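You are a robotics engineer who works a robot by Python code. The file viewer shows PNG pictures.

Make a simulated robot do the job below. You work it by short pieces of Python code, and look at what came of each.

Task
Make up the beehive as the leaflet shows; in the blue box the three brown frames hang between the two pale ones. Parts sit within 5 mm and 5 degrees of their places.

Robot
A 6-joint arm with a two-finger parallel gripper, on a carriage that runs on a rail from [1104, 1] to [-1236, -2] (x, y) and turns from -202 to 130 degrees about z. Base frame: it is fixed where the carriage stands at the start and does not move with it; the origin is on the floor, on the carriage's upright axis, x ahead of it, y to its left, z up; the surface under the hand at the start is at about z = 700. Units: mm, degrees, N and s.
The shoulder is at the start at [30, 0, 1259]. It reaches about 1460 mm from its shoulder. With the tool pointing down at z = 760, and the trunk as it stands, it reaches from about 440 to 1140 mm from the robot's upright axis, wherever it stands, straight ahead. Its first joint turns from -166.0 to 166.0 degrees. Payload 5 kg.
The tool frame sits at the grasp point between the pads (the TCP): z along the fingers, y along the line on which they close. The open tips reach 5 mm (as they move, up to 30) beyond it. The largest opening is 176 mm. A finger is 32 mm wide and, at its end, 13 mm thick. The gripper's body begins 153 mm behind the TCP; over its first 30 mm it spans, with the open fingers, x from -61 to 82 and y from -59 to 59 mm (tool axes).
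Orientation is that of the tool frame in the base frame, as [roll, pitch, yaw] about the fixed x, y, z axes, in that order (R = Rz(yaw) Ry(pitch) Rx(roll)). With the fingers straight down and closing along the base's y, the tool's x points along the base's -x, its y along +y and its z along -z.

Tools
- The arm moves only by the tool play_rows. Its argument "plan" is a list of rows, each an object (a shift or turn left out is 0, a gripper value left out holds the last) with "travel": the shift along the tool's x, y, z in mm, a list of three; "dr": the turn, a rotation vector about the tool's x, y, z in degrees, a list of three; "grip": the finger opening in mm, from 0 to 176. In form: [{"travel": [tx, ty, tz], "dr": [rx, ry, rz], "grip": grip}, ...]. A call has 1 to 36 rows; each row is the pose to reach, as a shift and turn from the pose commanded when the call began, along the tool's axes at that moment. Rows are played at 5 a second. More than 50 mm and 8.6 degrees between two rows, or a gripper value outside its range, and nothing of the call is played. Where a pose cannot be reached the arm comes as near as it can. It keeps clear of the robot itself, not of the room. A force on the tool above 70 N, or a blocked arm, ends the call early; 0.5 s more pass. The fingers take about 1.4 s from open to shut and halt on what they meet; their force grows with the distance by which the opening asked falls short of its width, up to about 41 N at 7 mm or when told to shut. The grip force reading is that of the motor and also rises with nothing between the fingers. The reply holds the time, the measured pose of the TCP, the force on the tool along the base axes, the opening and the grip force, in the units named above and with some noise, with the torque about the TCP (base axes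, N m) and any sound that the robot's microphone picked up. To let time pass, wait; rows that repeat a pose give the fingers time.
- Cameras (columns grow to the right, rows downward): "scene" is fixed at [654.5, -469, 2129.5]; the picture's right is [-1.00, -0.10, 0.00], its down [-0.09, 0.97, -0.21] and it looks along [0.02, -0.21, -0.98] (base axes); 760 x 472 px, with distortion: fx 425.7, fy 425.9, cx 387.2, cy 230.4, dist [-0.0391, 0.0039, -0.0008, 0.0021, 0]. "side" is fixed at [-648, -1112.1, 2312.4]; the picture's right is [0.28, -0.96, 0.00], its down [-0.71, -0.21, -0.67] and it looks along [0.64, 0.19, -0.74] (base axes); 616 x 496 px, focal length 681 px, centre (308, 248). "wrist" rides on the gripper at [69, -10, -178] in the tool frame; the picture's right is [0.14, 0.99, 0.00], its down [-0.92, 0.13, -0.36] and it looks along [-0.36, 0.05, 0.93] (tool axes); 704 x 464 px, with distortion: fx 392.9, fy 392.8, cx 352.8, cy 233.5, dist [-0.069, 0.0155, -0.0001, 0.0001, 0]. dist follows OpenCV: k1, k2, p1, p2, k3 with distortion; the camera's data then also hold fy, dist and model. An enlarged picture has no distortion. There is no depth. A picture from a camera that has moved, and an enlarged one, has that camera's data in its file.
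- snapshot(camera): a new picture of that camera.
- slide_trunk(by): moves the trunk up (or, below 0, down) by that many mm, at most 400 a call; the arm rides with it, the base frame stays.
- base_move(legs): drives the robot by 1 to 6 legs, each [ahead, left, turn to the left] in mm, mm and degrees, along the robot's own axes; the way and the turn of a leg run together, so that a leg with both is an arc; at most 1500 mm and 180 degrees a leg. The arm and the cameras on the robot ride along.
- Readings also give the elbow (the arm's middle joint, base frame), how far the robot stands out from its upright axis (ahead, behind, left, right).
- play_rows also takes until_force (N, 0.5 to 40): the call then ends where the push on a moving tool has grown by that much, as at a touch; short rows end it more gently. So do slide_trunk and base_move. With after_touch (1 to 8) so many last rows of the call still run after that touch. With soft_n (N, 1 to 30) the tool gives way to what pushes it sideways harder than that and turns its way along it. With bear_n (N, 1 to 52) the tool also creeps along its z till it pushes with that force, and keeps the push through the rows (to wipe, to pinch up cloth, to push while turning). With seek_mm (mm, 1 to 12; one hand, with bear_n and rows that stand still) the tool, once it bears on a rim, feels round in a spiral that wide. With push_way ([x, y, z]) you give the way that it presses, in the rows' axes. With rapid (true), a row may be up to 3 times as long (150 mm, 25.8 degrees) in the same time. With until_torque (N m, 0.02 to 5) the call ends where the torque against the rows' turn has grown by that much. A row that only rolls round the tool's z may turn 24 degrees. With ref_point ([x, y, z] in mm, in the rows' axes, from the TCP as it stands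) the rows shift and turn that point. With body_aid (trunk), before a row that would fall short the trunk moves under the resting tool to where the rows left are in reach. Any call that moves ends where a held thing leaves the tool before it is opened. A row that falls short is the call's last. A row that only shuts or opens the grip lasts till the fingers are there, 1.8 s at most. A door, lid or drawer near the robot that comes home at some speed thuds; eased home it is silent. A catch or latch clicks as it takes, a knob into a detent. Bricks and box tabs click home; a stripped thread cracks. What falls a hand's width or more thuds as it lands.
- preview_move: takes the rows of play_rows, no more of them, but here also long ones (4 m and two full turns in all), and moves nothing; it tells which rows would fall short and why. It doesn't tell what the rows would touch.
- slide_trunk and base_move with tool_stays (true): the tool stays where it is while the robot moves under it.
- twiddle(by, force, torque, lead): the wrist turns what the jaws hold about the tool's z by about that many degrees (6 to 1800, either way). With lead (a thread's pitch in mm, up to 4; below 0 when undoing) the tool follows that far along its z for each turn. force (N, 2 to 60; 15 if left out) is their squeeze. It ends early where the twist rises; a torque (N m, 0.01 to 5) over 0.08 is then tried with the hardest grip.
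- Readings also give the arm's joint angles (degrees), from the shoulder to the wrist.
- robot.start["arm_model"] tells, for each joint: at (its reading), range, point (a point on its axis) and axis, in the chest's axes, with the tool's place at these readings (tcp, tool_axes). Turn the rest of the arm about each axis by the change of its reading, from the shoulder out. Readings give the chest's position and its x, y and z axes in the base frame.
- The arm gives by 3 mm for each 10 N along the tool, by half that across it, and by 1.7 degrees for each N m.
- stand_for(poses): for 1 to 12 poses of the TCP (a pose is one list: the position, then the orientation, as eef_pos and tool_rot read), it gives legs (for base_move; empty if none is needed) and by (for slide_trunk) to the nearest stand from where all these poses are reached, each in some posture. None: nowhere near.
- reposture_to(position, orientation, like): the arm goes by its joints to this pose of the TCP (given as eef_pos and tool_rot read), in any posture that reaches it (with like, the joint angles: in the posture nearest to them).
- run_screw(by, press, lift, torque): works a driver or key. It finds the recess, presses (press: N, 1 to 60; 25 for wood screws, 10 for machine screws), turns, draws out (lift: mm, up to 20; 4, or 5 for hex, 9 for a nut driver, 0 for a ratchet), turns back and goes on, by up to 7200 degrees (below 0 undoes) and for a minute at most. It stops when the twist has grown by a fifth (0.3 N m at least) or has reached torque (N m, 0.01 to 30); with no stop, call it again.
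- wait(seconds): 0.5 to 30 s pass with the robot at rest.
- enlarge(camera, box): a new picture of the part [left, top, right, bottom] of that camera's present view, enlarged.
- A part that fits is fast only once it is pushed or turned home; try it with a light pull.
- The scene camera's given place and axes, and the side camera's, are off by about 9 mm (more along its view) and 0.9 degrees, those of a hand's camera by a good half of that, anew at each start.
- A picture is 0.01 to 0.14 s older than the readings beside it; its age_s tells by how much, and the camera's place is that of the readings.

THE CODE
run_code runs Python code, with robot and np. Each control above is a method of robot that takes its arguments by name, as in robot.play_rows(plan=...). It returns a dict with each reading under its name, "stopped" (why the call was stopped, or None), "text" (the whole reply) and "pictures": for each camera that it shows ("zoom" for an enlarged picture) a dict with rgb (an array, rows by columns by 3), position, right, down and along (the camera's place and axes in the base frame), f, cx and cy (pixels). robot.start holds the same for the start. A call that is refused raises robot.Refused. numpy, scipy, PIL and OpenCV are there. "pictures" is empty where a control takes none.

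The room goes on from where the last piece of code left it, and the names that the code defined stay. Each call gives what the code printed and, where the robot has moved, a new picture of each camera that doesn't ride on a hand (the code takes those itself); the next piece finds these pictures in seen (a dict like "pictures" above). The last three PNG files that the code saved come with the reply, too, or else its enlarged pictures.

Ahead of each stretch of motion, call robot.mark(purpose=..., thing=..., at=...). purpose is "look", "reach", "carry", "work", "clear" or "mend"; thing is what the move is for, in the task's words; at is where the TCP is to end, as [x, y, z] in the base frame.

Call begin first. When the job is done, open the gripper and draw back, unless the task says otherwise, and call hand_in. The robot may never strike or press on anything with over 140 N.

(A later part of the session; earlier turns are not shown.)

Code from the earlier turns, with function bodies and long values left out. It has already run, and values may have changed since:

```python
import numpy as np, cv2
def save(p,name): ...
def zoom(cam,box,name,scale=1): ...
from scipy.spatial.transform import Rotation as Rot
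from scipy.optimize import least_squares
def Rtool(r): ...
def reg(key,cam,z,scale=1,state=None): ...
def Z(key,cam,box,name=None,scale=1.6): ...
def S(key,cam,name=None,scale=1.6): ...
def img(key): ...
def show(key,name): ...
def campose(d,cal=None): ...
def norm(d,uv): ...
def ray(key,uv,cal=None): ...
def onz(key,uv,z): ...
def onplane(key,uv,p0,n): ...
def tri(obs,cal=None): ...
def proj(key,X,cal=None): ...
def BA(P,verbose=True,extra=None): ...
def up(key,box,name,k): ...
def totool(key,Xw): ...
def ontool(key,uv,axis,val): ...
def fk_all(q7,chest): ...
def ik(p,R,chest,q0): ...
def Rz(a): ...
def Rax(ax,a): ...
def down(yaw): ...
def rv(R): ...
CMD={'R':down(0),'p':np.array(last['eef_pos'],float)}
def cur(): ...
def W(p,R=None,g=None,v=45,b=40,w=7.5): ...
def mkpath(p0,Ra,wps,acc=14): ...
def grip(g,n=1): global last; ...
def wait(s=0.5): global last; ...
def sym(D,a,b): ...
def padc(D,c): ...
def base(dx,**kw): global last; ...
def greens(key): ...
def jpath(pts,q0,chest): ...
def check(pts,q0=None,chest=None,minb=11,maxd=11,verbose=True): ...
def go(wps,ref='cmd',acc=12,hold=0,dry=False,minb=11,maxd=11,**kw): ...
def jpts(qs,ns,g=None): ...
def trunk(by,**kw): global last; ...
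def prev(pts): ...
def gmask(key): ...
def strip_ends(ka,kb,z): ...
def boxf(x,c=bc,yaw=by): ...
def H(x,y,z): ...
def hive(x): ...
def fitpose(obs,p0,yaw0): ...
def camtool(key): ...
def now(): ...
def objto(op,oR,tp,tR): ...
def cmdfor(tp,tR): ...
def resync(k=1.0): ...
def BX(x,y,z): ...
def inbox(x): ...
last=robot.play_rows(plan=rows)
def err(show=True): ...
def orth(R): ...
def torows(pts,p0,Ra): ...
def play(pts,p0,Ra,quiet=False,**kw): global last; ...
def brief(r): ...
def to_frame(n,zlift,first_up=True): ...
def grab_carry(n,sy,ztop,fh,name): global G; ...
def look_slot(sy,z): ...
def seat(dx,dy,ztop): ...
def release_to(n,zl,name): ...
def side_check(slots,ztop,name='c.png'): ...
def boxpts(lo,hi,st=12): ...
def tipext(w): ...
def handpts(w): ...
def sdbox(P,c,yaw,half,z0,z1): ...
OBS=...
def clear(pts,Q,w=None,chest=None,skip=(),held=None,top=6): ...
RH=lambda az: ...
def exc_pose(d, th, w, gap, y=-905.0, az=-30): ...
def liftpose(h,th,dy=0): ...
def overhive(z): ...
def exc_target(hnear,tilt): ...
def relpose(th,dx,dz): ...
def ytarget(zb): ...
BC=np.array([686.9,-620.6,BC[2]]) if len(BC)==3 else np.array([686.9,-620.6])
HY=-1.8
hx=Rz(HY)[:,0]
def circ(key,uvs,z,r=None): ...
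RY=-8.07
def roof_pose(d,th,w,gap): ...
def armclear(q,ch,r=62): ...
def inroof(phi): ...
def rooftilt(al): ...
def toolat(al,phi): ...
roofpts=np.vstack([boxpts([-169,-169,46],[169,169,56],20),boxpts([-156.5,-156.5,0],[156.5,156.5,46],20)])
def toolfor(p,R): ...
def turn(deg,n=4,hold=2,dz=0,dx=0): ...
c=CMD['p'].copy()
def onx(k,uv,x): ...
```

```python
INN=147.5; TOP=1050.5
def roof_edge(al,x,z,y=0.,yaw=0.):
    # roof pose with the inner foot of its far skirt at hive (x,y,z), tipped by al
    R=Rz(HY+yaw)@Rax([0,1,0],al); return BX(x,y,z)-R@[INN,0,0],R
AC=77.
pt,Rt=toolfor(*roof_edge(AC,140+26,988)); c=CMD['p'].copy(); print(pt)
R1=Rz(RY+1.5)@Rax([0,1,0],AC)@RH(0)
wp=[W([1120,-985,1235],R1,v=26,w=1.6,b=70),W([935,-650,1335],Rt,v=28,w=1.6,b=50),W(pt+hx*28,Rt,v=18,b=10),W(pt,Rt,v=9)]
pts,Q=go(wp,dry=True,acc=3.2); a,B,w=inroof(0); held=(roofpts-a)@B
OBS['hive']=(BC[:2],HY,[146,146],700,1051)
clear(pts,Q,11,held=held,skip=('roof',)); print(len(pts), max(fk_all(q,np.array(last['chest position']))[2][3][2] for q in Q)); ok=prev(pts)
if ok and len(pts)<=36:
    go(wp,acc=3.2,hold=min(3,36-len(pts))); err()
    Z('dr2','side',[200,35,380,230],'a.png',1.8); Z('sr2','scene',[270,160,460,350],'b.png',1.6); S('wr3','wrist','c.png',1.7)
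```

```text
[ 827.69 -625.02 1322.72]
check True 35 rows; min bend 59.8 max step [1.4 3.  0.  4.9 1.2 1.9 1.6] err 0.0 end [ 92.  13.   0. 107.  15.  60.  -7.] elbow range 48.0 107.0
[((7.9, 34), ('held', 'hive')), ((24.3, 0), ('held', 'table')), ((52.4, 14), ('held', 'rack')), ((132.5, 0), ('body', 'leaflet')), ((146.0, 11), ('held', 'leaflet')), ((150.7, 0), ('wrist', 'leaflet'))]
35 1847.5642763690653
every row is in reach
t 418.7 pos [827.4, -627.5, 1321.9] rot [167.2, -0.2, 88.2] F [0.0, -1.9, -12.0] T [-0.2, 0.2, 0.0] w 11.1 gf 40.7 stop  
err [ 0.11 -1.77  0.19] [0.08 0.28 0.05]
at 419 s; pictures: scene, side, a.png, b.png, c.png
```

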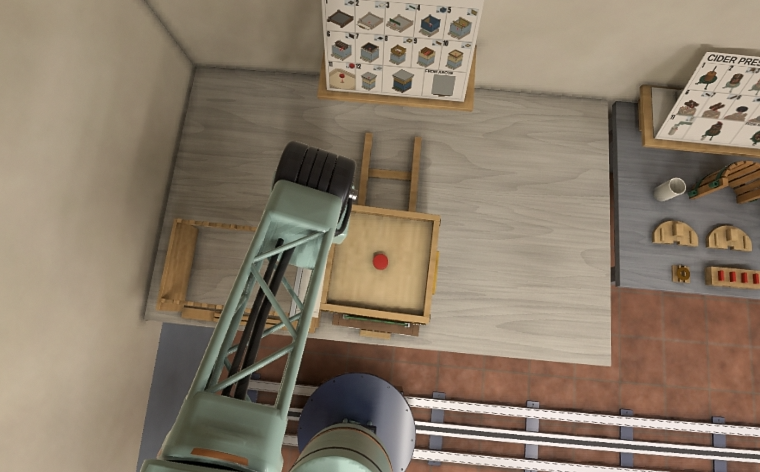

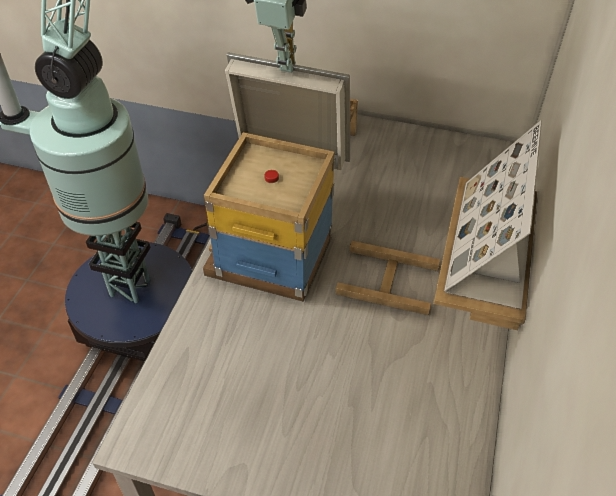

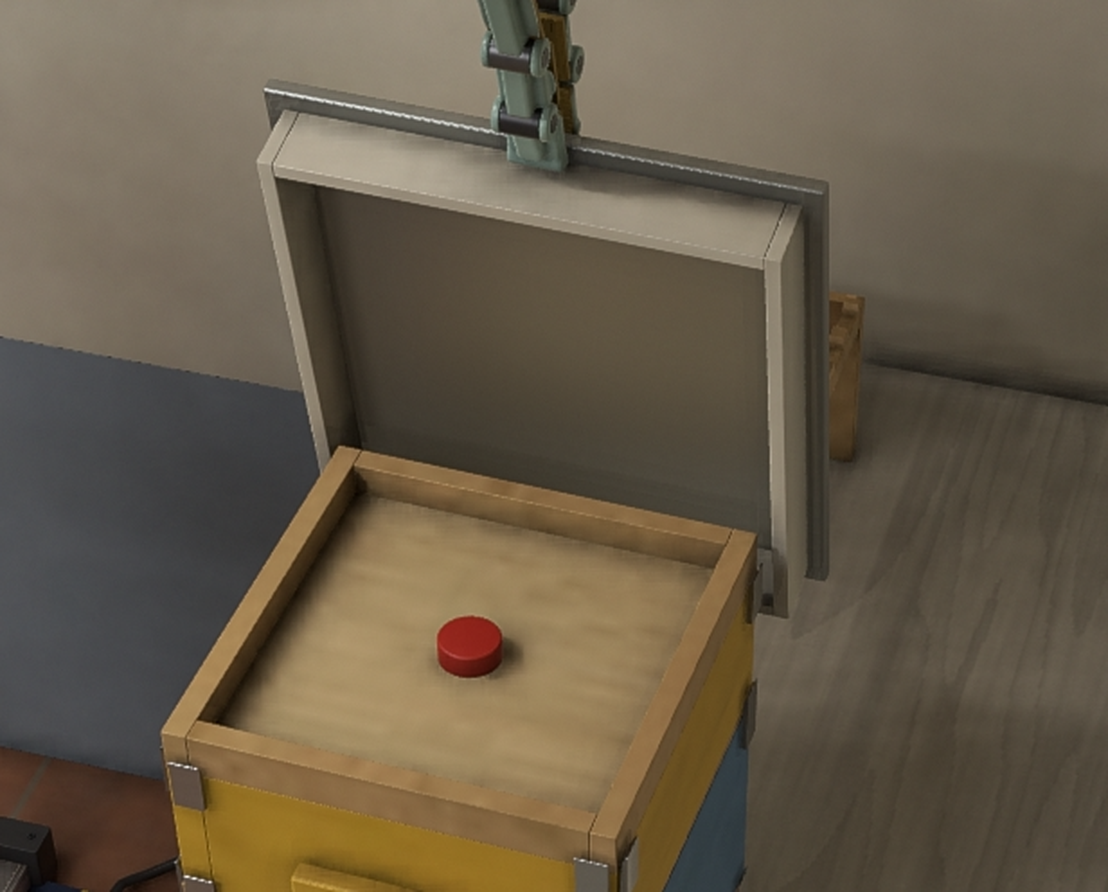

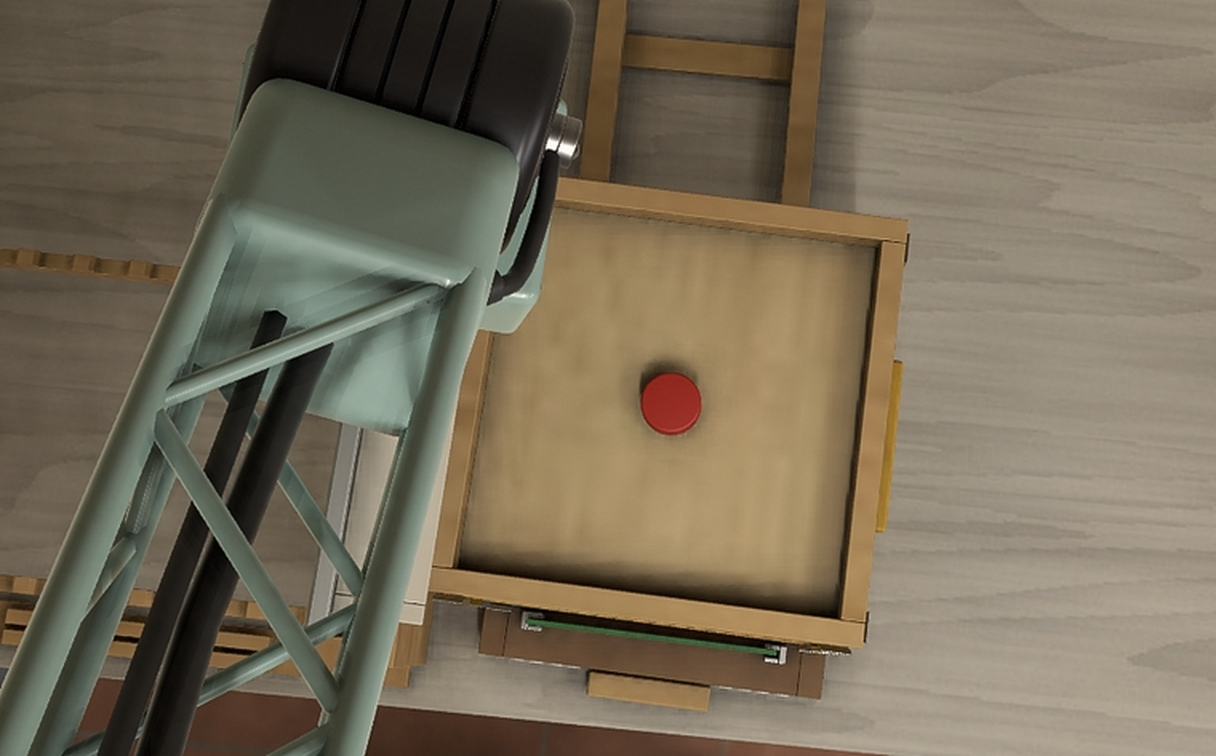

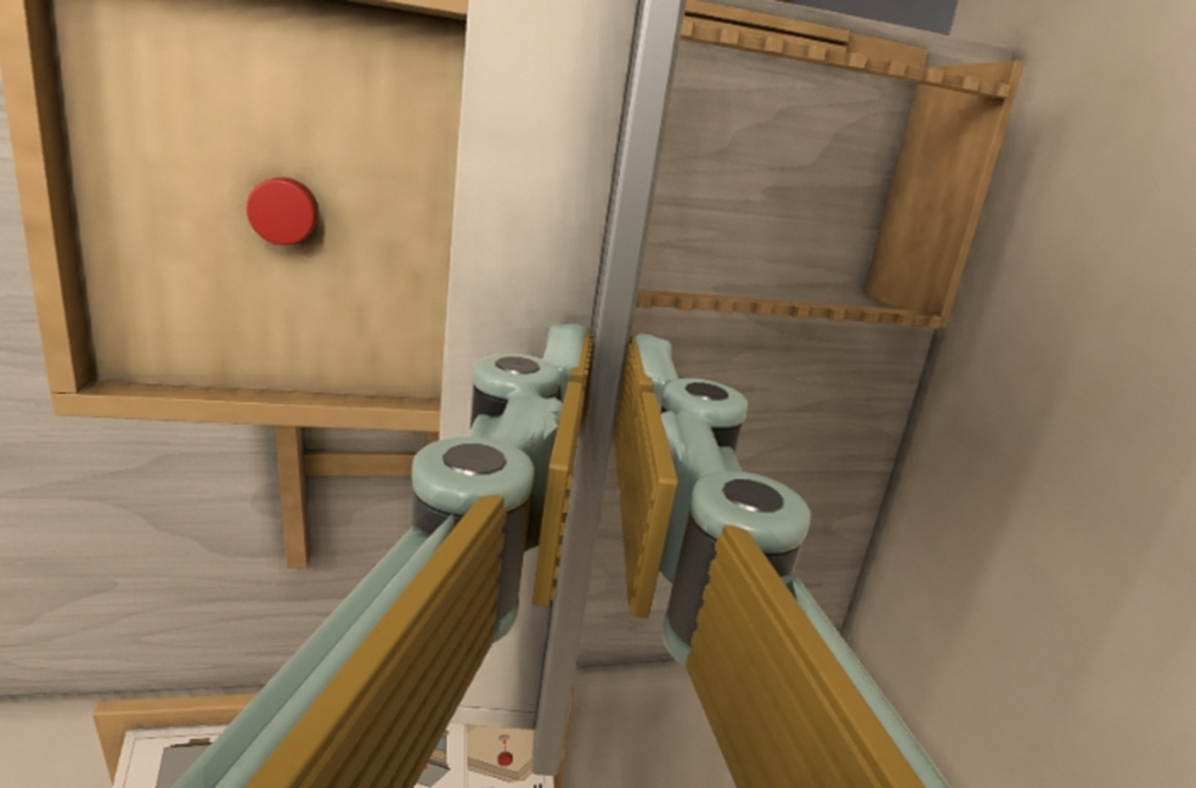

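```python
Z('dr3','side',[215,45,365,180],'a.png',1.8); Z('dr4','side',[318,135,358,175],'b.png',1.8); Z('sr3','scene',[280,280,350,330],'c.png',1.6); print(now())
```

```text
(array([ 828.2 , -626.09, 1323.93]), array([[ 0.03,  0.98,  0.22],
       [ 1.  , -0.03, -0.01],
       [-0.  ,  0.22, -0.98]]))
at 419 s; pictures: a.png, b.png, c.png
```

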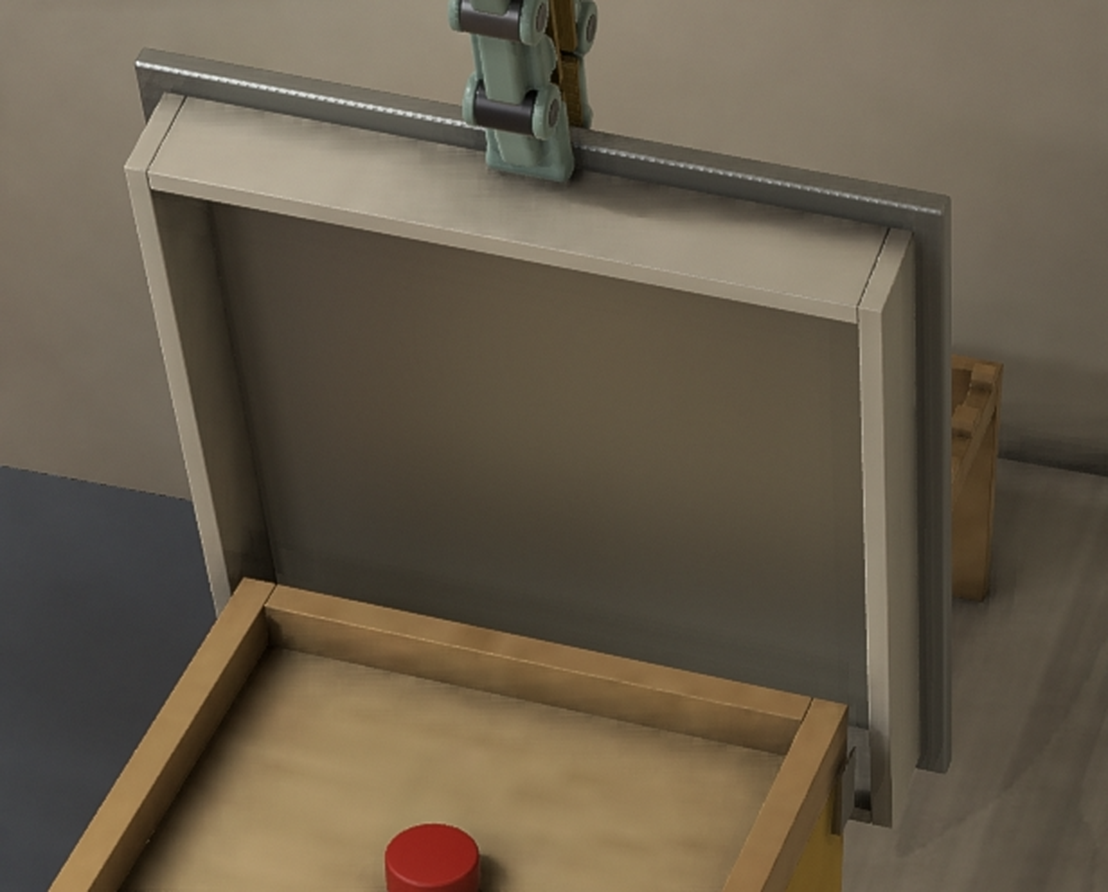

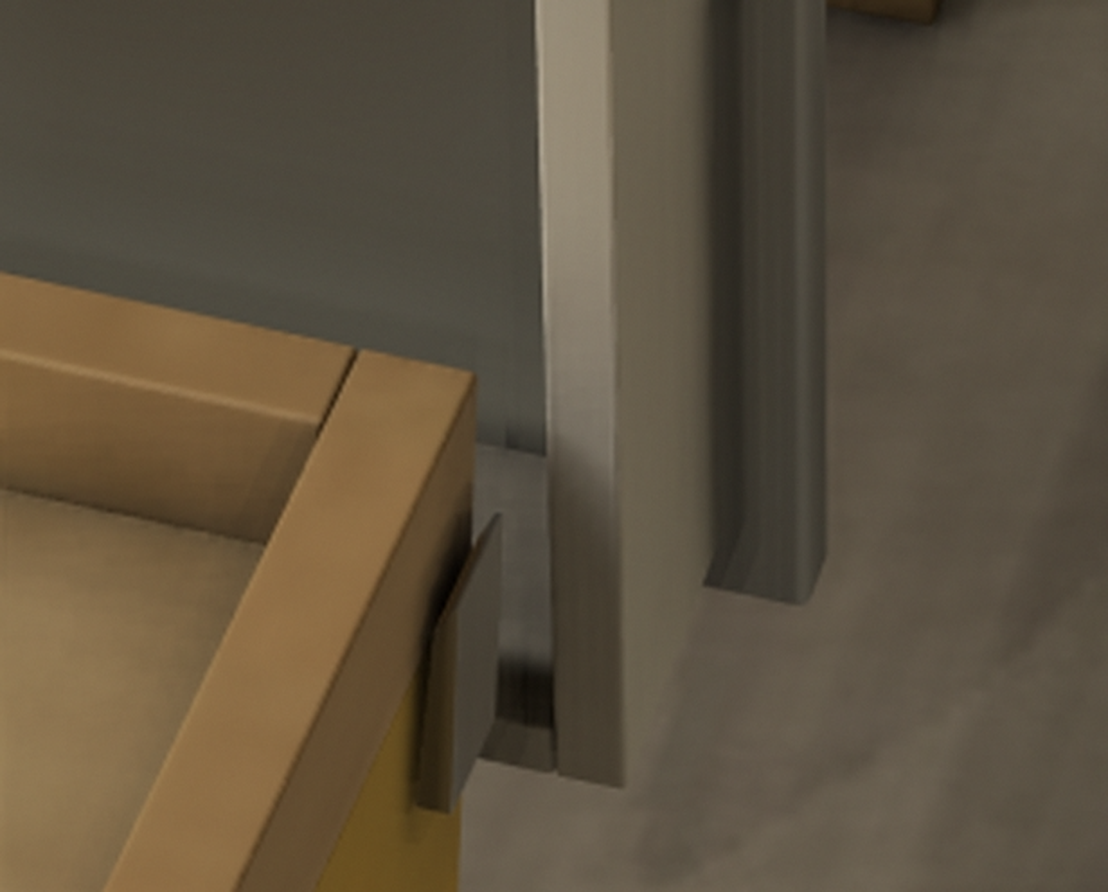

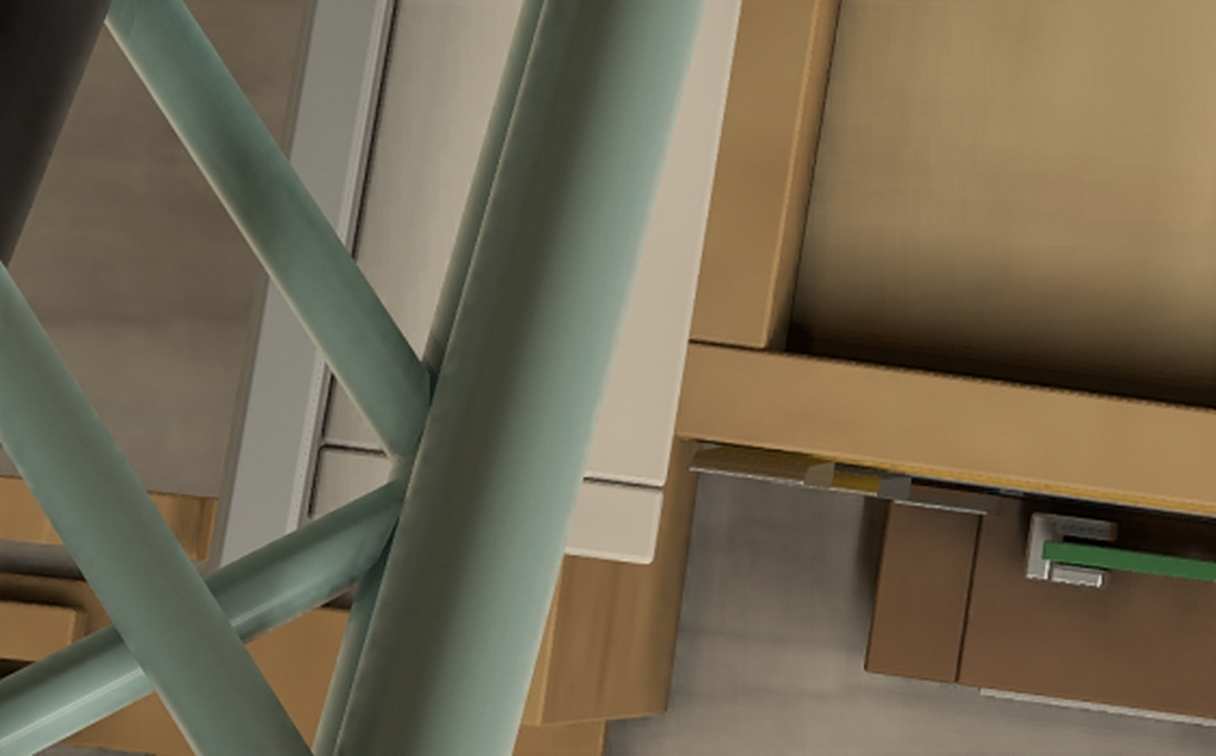

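```python
OUT=156.5
obs=[('dr3',(125,167),(-OUT,OUT,0)),('dr3',(881,313),(-OUT,-OUT,0)),('dr3',(150,188),(-INN,INN,0)),('dr3',(858,323),(-INN,-INN,0)),('dr3',(143,47),(-169,169,56)),('dr3',(950,196),(-169,-169,56)),('dr3',(891,827),(OUT,-OUT,0)),('dr3',(947,772),(169,-169,46)),('dr3',(165,92),(-OUT,OUT,46)),('dr3',(911,231),(-OUT,-OUT,46)),
('dr4',(625,787),(OUT,-OUT,0)),('dr4',(556,772),(OUT,-INN,0)),('dr4',(553,729),(INN,-INN,0)),('dr4',(806,605),(169,-169,46)),('dr4',(703,586),(OUT,-OUT,46)),
('sr3',(652,563),(-OUT,OUT,0)),('sr3',(663,487),(-OUT,INN,0)),('sr3',(322,446),(-OUT,INN,46))]
WT={'dr3':1,'dr4':0.3,'sr3':0.4}
def fitroof(obs,WT,prior=1.5):
    pm,Rm=now(); a,B,w=inroof(0); Rn=Rm@B.T
    def pose(x):
        R=Rn@Rot.from_rotvec(np.radians(x[3:6])).as_matrix(); return pm-R@(a+x[:3]),R
    def f(x):
        p,R=pose(x); return np.r_[np.concatenate([(proj(k,p+R@np.array(m,float))[0]-uv)*WT[k] for k,uv,m in obs]),x[:3]*prior]
    s=least_squares(f,np.zeros(6),loss='soft_l1',f_scale=2); print('grip offs',s.x.round(2),np.linalg.norm(s.fun[:-3].reshape(-1,2),axis=1).round(1))
    p,R=pose(s.x); print('euler in hive',Rot.from_matrix(Rz(-HY)@R).as_euler('xyz',degrees=True).round(2))
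    for sx in (1,-1):
        for sy in (1,-1): print('inner foot',sx,sy,inbox(p+R@[INN*sx,INN*sy,0]).round(1))
    return p,R
rp,rR=fitroof(obs,WT)
print('crown far corners',inbox(onz('dr4',(476,374),TOP)),inbox(onz('dr3',(244,578),TOP)),'tab',inbox(onz('dr4',(500,511),1033.5)),onx('dr4',(476,374),140),onx('dr3',(244,578),140),onx('dr4',(500,511),135))
print('tab by scene',inbox(onz('sr3',(689,468),1033.5)),'crown edge',inbox(onz('sr3',(690,438),TOP)))
pm,Rm=now(); print('nominal',[inbox(pm+Rm@(B.T@(np.array([INN,sy*INN,0])-a))).round(1) for sy in (1,-1)])
```

```text
grip offs [-1.99 -0.87 -0.52  0.41  2.57 -0.25] [ 2.8  4.4  2.2  3.2  2.5  2.6  1.2  2.7  4.4  1.3  2.5  1.5  1.1  0.2 18.7  3.4  3.3  2.5]
euler in hive [-1.26 79.92 -1.58]
inner foot 1 1 [151.2 146.  985.9]
inner foot 1 -1 [ 149.4 -149.   987.1]
inner foot -1 1 [  99.6  147.4 1276.4]
inner foot -1 -1 [  97.8 -147.6 1277.5]
crown far corners [ 141.37 -139.32 1050.5 ] [ 142.39  141.31 1050.5 ] tab [ 135.99 -144.67 1033.5 ] [ 140.  -139.7 1051.7] [ 140.   140.2 1052.6] [ 135.  -144.9 1034.4]
tab by scene [ 136.18  144.29 1033.5 ] crown edge [ 134.1  139.4 1050.5]
nominal [array([164.2, 146.2, 988.9]), array([ 164.7, -148.8,  989.2])]
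at 419 s; pictures: none, as the robot has not moved
```

```python
GO=np.array([-1.5,-0.4,0.]); YOFF=0.4
def tool_edge(al,x,z,y=None,yaw=0.15):
    p,R=roof_edge(al,x,z,YOFF if y is None else y,yaw); a,B,w=inroof(0); return p+R@(a+GO),R@B
def ledge(al): return 970+9*np.sin(np.radians(al))
keys=[(77,166,986.5),(76.8,162,986.5),(76.3,154,986),(75.5,146,985),(74.3,141.5,983),(72.5,140.5,980.8),(70,140.5,ledge(70)+0.7),(67.5,140.5,ledge(67.5)+0.5),(65.8,140.5,ledge(66)+0.5),(65,140.5,ledge(65)+0.5)]
pts=[(*tool_edge(*k),None) for k in keys[1:]]; pts+=[pts[-1]]*2
print(pts[0][0]-CMD['p']); ok,Q=check(pts); assert ok
play(pts,CMD['p'].copy(),CMD['R'].copy()); err()
Z('dr5','side',[205,50,360,185],'a.png',1.8); Z('dr6','side',[318,135,358,175],'b.png',1.8); Z('sr5','scene',[290,190,400,335],'c.png',1.6)
```

```text
[-5.51  0.1  -0.13]
check True 11 rows; min bend 60.4 max step [2.5 0.8 0.  0.2 2.5 1.1 3.9] err 0.0 end [106.  17.   0. 108.  27.  65. -28.] elbow range 107.0 108.0
t 420.9 pos [732.1, -622.5, 1305.6] rot [154.8, 0.3, 88.2] F [-1.0, -2.1, 3.3] T [0.04, -0.08, -0.08] w 10.9 gf 40.7 stop  ['mean force: [-1.49, -1.94, 2.39]']
err [-1.15 -0.45  3.41] [-0.34 -0.2  -0.11]
at 421 s; pictures: scene, side, a.png, b.png, c.png
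```

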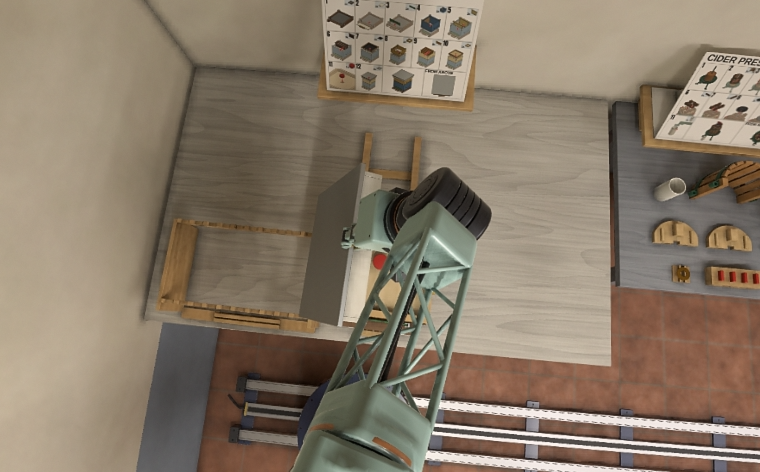

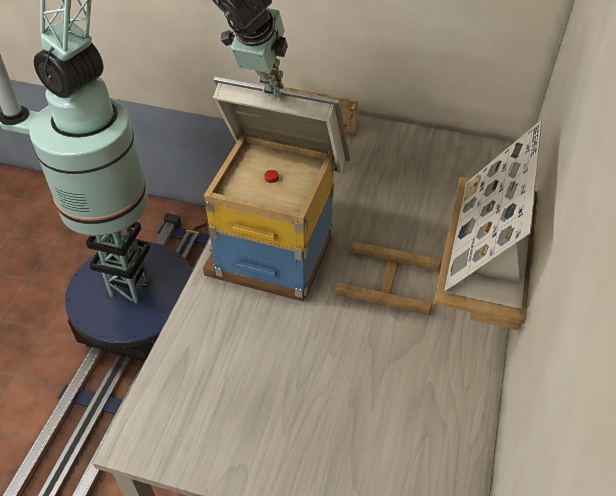

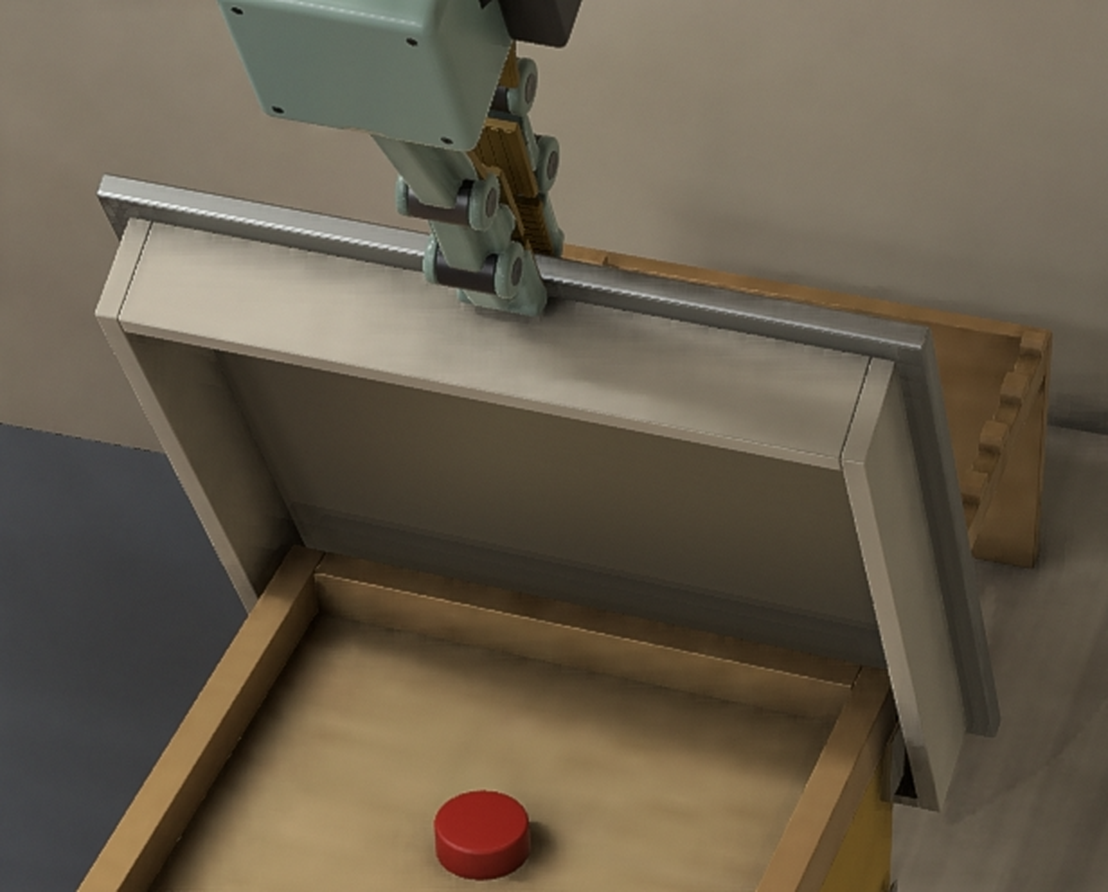

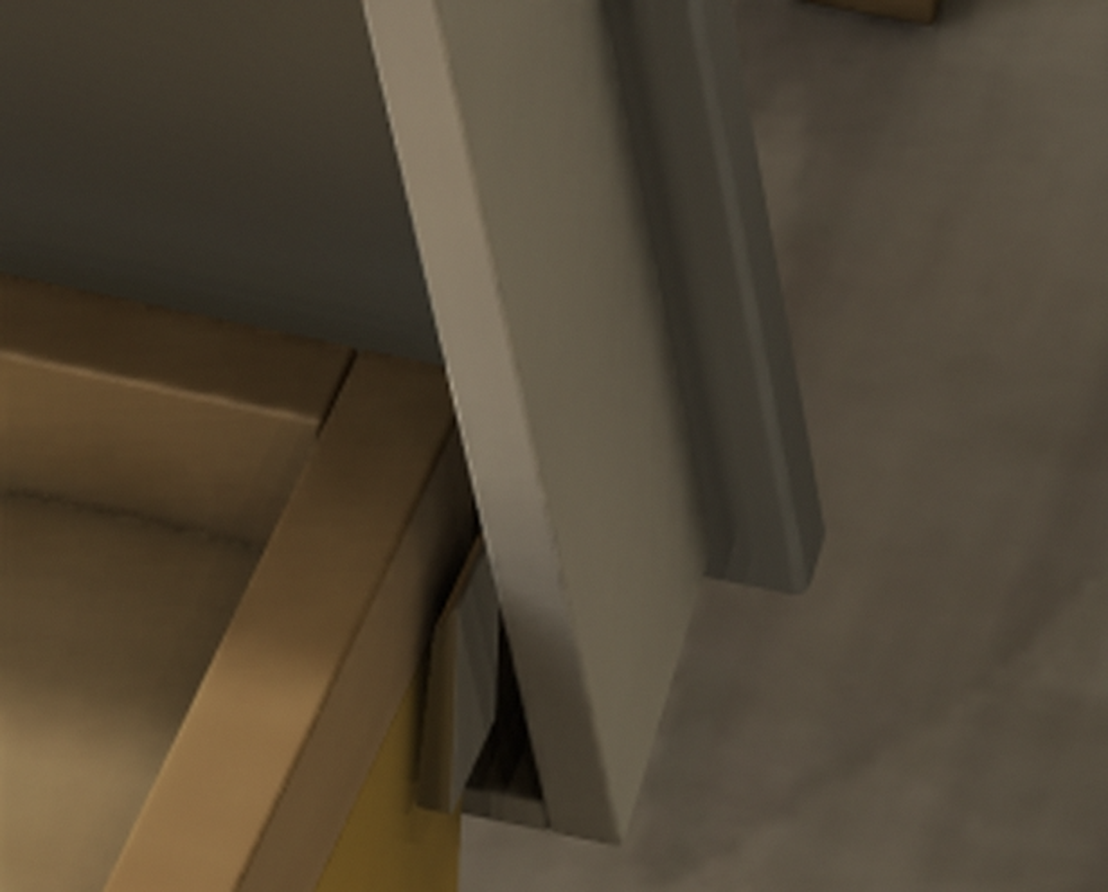

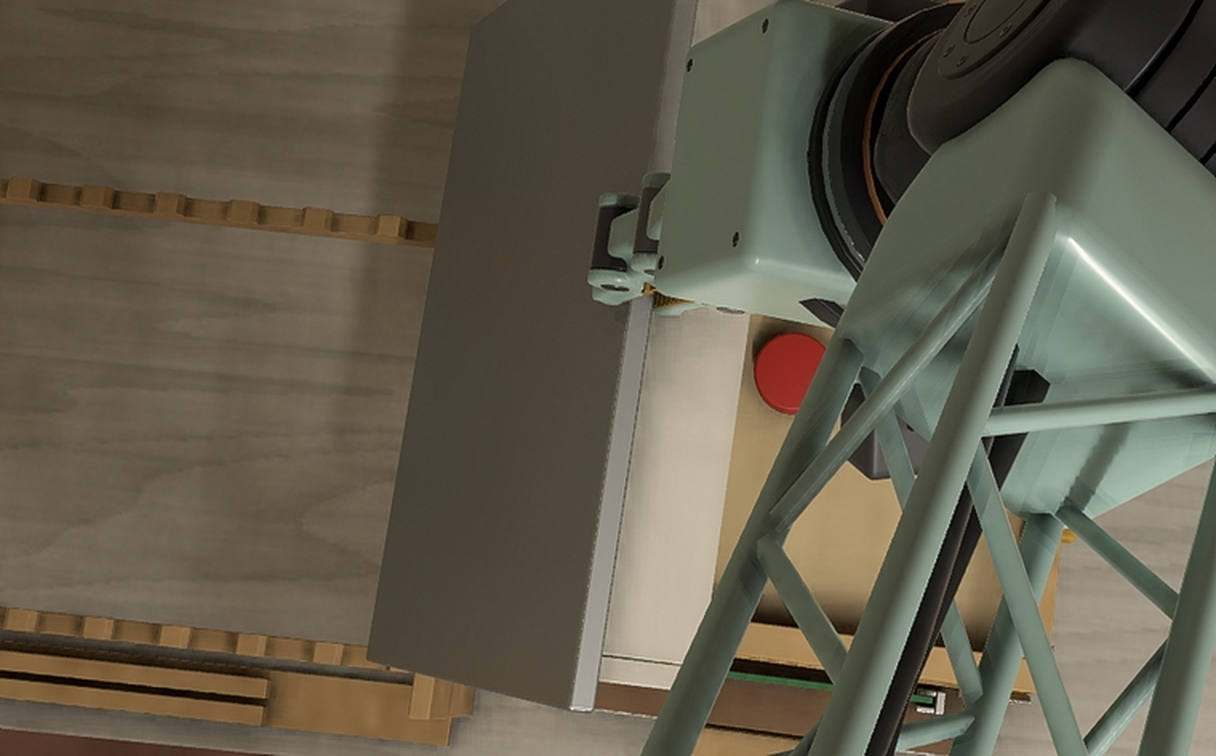

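```python
obs=[('dr5',(95,315),(-OUT,OUT,0)),('dr5',(862,463),(-OUT,-OUT,0)),('dr5',(124,331),(-INN,INN,0)),('dr5',(841,470),(-INN,-INN,0)),('dr5',(103,175),(-169,169,56)),('dr5',(930,326),(-169,-169,56)),('dr5',(938,811),(OUT,-OUT,0)),('dr5',(132,218),(-OUT,OUT,46)),('dr5',(893,361),(-OUT,-OUT,46)),
('dr6',(619,844),(OUT,-OUT,0)),('dr6',(550,831),(OUT,-INN,0)),('dr6',(543,799),(INN,-INN,0)),('dr6',(803,595),(169,-169,46)),
('sr5',(367,658),(169,169,56)),('sr5',(570,710),(-169,169,56)),('sr5',(471,27),(169,-169,56)),('sr5',(602,655),(-OUT,INN,46))]
rp,rR=fitroof(obs,{'dr5':1,'dr6':0.3,'sr5':1})
print(inbox(rp+rR@[OUT,0,0]))
```

```text
grip offs [-0.42 -1.1  -0.34  0.05  0.26 -0.29] [3.8 1.9 2.9 1.6 2.5 1.8 1.  2.2 2.3 2.4 1.7 1.2 1.6 1.1 3.5 3.  5.6]
euler in hive [-1.46 65.03 -1.41]
inner foot 1 1 [138.5 144.  981.6]
inner foot 1 -1 [ 138.1 -151.   984.7]
inner foot -1 1 [  14.   147.1 1249. ]
inner foot -1 -1 [  13.6 -147.9 1252.2]
[142.09  -3.59 974.98]
at 421 s; pictures: none, as the robot has not moved
```

```python
GO=np.array([-0.6,-1.0,-0.3]); ROFF=Rot.from_rotvec(np.radians([0.1,0,-0.3])).as_matrix(); TOP=1051.
def tool_edge(al,x,z,y=0.,yaw=0.):
    p,R=roof_edge(al,x,z,y,yaw); a,B,w=inroof(0); return p+R@(a+GO),R@ROFF.T@B
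def foot(al):
    m=float(np.interp(al,[0,35,40,45,49,90],[6.2,6.2,5,2.2,0.3,0.3])); r=np.radians(al)
    return 140+m,max(974.3+9*np.sin(r)+1.0,TOP-46/np.cos(r)-m*np.tan(r))
N=22; pts=[]
for i in range(1,N+1):
    t=i/N; s=t-np.sin(2*np.pi*t)/(2*np.pi)*0.8; al=65+(14-65)*s
    pts.append((*tool_edge(al,*foot(al),y=0.3),None))
pts+=[pts[-1]]*2
print(pts[0][0]-CMD['p'],rv(pts[0][1]@CMD['R'].T)); ok,Q=check(pts); clear(pts,Q,11,skip=('roof',)); assert ok and prev(pts)
play(pts,CMD['p'].copy(),CMD['R'].copy()); err()
Z('dr7','side',[190,105,360,265],'a.png',1.8); Z('sr7','scene',[295,175,475,350],'b.png',1.6); S('wr7','wrist','c.png',1.7)
```

```text
[-2.85 -0.36  3.01] [ 0.21 -0.5   0.07]
check True 24 rows; min bend 65.5 max step [2.5 3.1 0.  1.3 1.8 2.9 3.5] err 0.0 end [133.  53.   0.  95.  47.  98. -66.] elbow range 95.0 107.0
[((55.8, 21), ('tips', 'hive')), ((66.3, 21), ('knuckles', 'hive')), ((190.3, 23), ('body', 'hive')), ((289.3, 23), ('wrist', 'hive')), ((312.3, 23), ('fore', 'hive')), ((396.8, 23), ('knuckles', 'table'))]
every row is in reach
t 425.9 pos [524.3, -615.5, 1130.7] rot [103.8, 0.0, 88.5] F [2.5, 0.2, -4.5] T [0.05, -0.11, 0.11] w 10.9 gf 40.6 stop  ['mean force: [2.47, -0.2, -4.68]']
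err [ 1.15  0.1  -0.9 ] [ 0.07 -0.18  0.04]
at 426 s; pictures: scene, side, a.png, b.png, c.png
```

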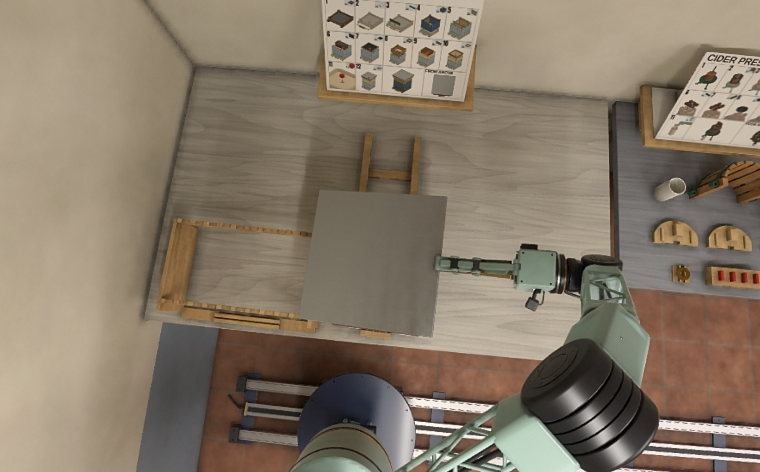

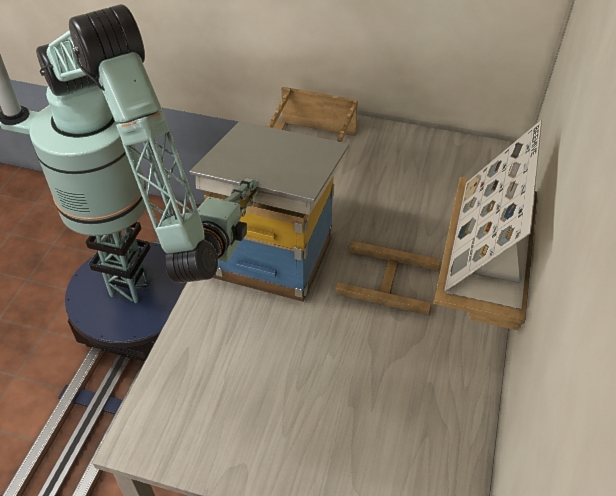

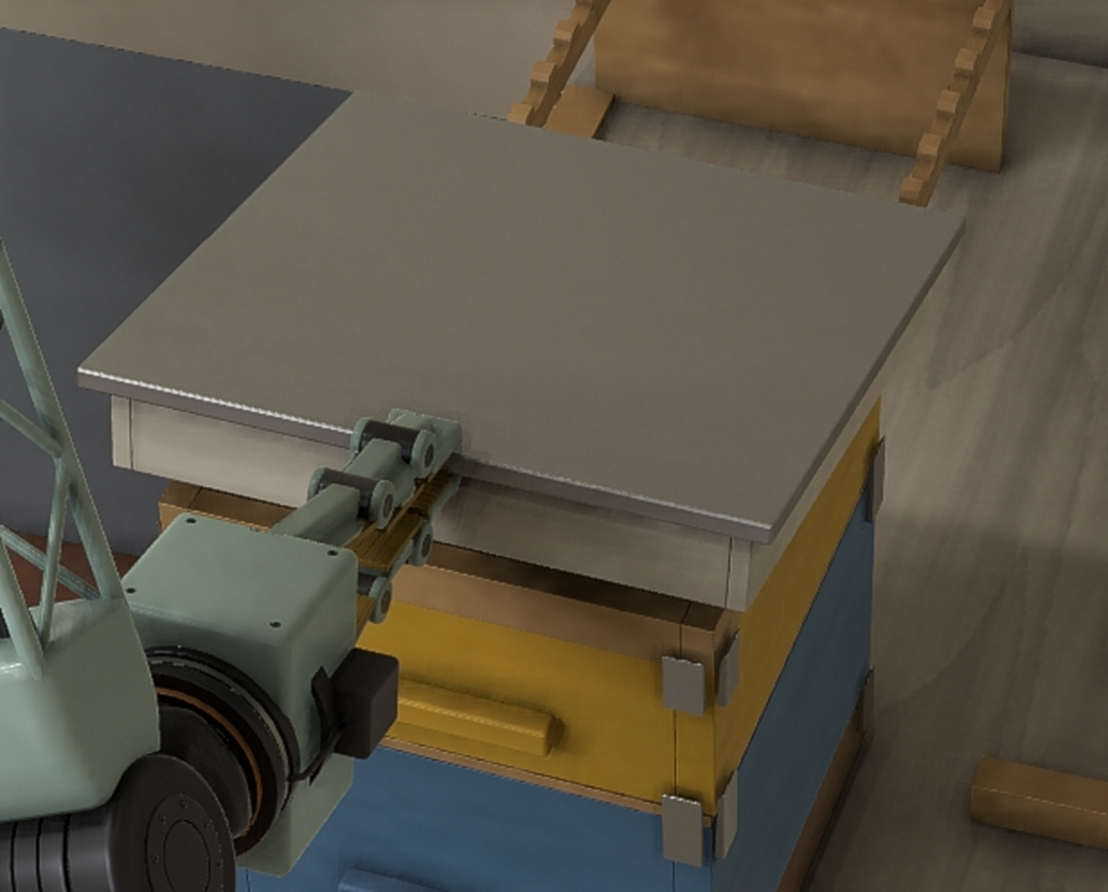

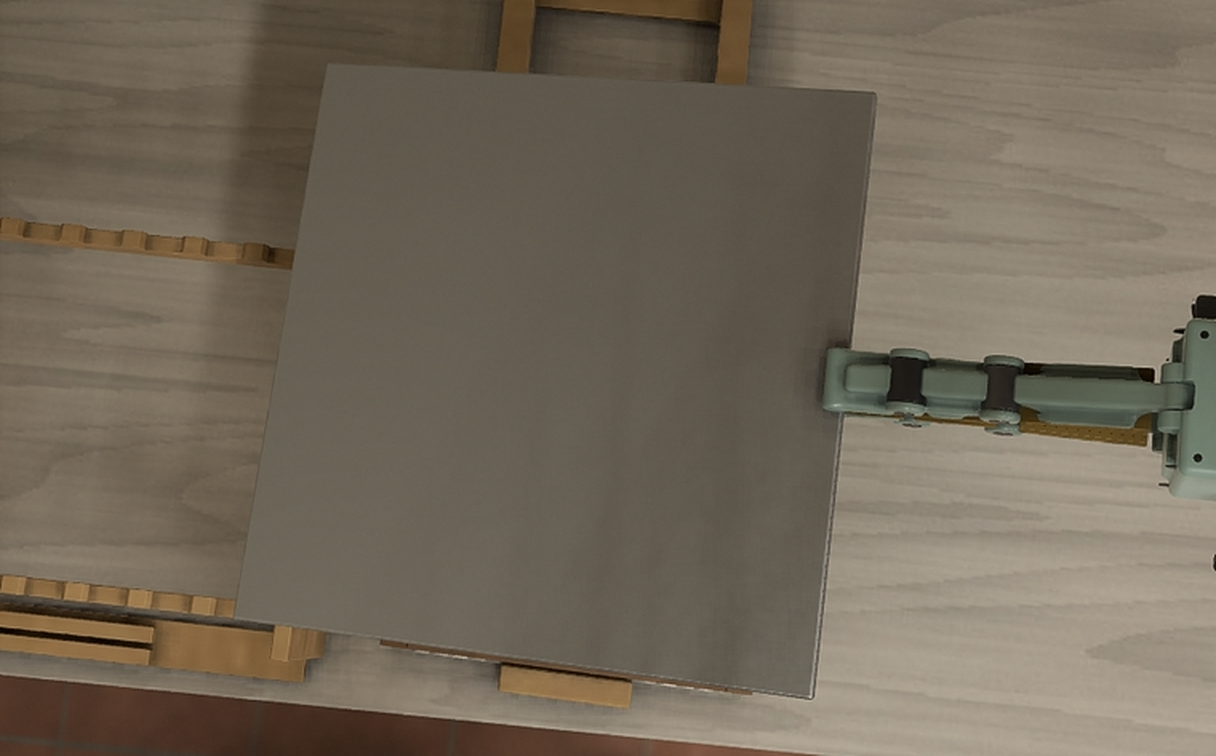

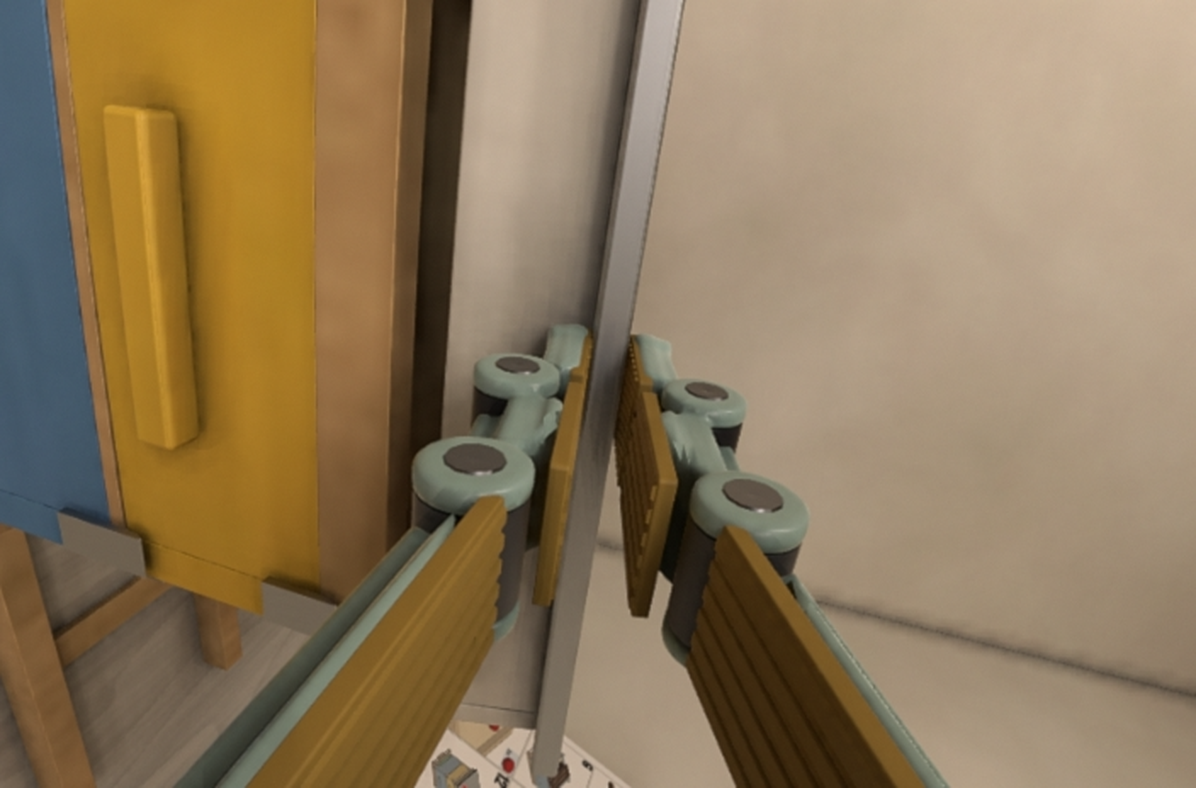

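```python
obs=[('dr7',(79,368),(-169,169,56)),('dr7',(771,528),(-169,-169,56)),('dr7',(966,214),(169,-169,56)),('dr7',(352,91),(169,169,56)),('dr7',(113,465),(-OUT,OUT,0)),('dr7',(746,612),(-OUT,-OUT,0)),('dr7',(132,469),(-OUT,INN,0)),('dr7',(728,608),(-OUT,-INN,0)),
('sr7',(328,64),(169,-169,56)),('sr7',(876,93),(-169,-169,56)),('sr7',(813,699),(-169,169,56)),('sr7',(235,618),(169,169,56))]
rp,rR=fitroof(obs,{'dr7':1,'sr7':1})
print('crown near corners',onx('dr7',(160,501),-140),onx('dr7',(714,630),-140),'tab',onx('dr7',(663,656),-144.5),onx('dr7',(702,665),-144.5))
```

```text
grip offs [-2.01 -1.4  -0.86  0.17 -0.65 -0.37] [0.8 2.1 2.1 4.  3.9 1.4 2.4 2.  0.3 0.8 1.8 1.5]
euler in hive [ 0.19 13.19  0.06]
inner foot 1 1 [ 150.3  148.3 1006.1]
inner foot 1 -1 [ 150.4 -146.7 1005.1]
inner foot -1 1 [-136.9  148.  1073.4]
inner foot -1 -1 [-136.8 -147.  1072.5]
crown near corners [-140.   140.  1052.5] [-140.  -139.3 1052.5] tab [-144.5 -115.6 1032.1] [-144.5 -134.9 1032.2]
at 426 s; pictures: none, as the robot has not moved
```

```python
def low(al,dx,y=-0.3):
    r=np.radians(al); return tool_edge(al,146.2+dx,TOP+0.8-46/np.cos(r)-6.2*np.tan(r),y=y)
pts=[(*low(al,dx),None) for al,dx in [(13.6,-1),(12.8,-2.5),(11.8,-3.8),(10.8,-4.4),(9.8,-4.4),(8.8,-4.4),(7.9,-4.4),(7,-4.4),(6.2,-4.4),(5.4,-4.4),(4.6,-4.4),(3.8,-4),(3,-3.6),(2.2,-3.2),(1.5,-3),(0.9,-3),(0.3,-3),(-0.2,-3),(-0.7,-3)]]
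ok,Q=check(pts); assert ok
r=play(pts,CMD['p'].copy(),CMD['R'].copy(),until_force=7); err(); print(r['stopped'],r['joint angles'])
Z('dr8','side',[190,105,360,265],'a.png',1.8); Z('sr8','scene',[295,175,475,350],'b.png',1.6); S('wr8','wrist','c.png',1.7)
```

```text
check True 19 rows; min bend 98.6 max step [0.2 0.9 0.  0.6 0.2 0.8 0.3] err 0.0 end [135.  66.   0.  88.  50. 108. -70.] elbow range 88.0 95.0
t 430.3 pos [499.1, -616.5, 1058.4] rot [90.0, 0.1, 88.7] F [0.1, 0.1, -4.7] T [0.04, 0.01, 0.04] w 10.9 gf 40.6 stop stopped in row 19: the force on the tool changed by as much  
err [1.24 0.02 0.1 ] [ 0.01 -0.38  0.19]
stopped in row 19: the force on the tool changed by as much as was asked; the commanded pose now lies on the row's line, as far along as the tool got [134.7, 65.0, 0.0, 88.5, 49.7, 107.8, -70.1]
at 430 s; pictures: scene, side, a.png, b.png, c.png
```

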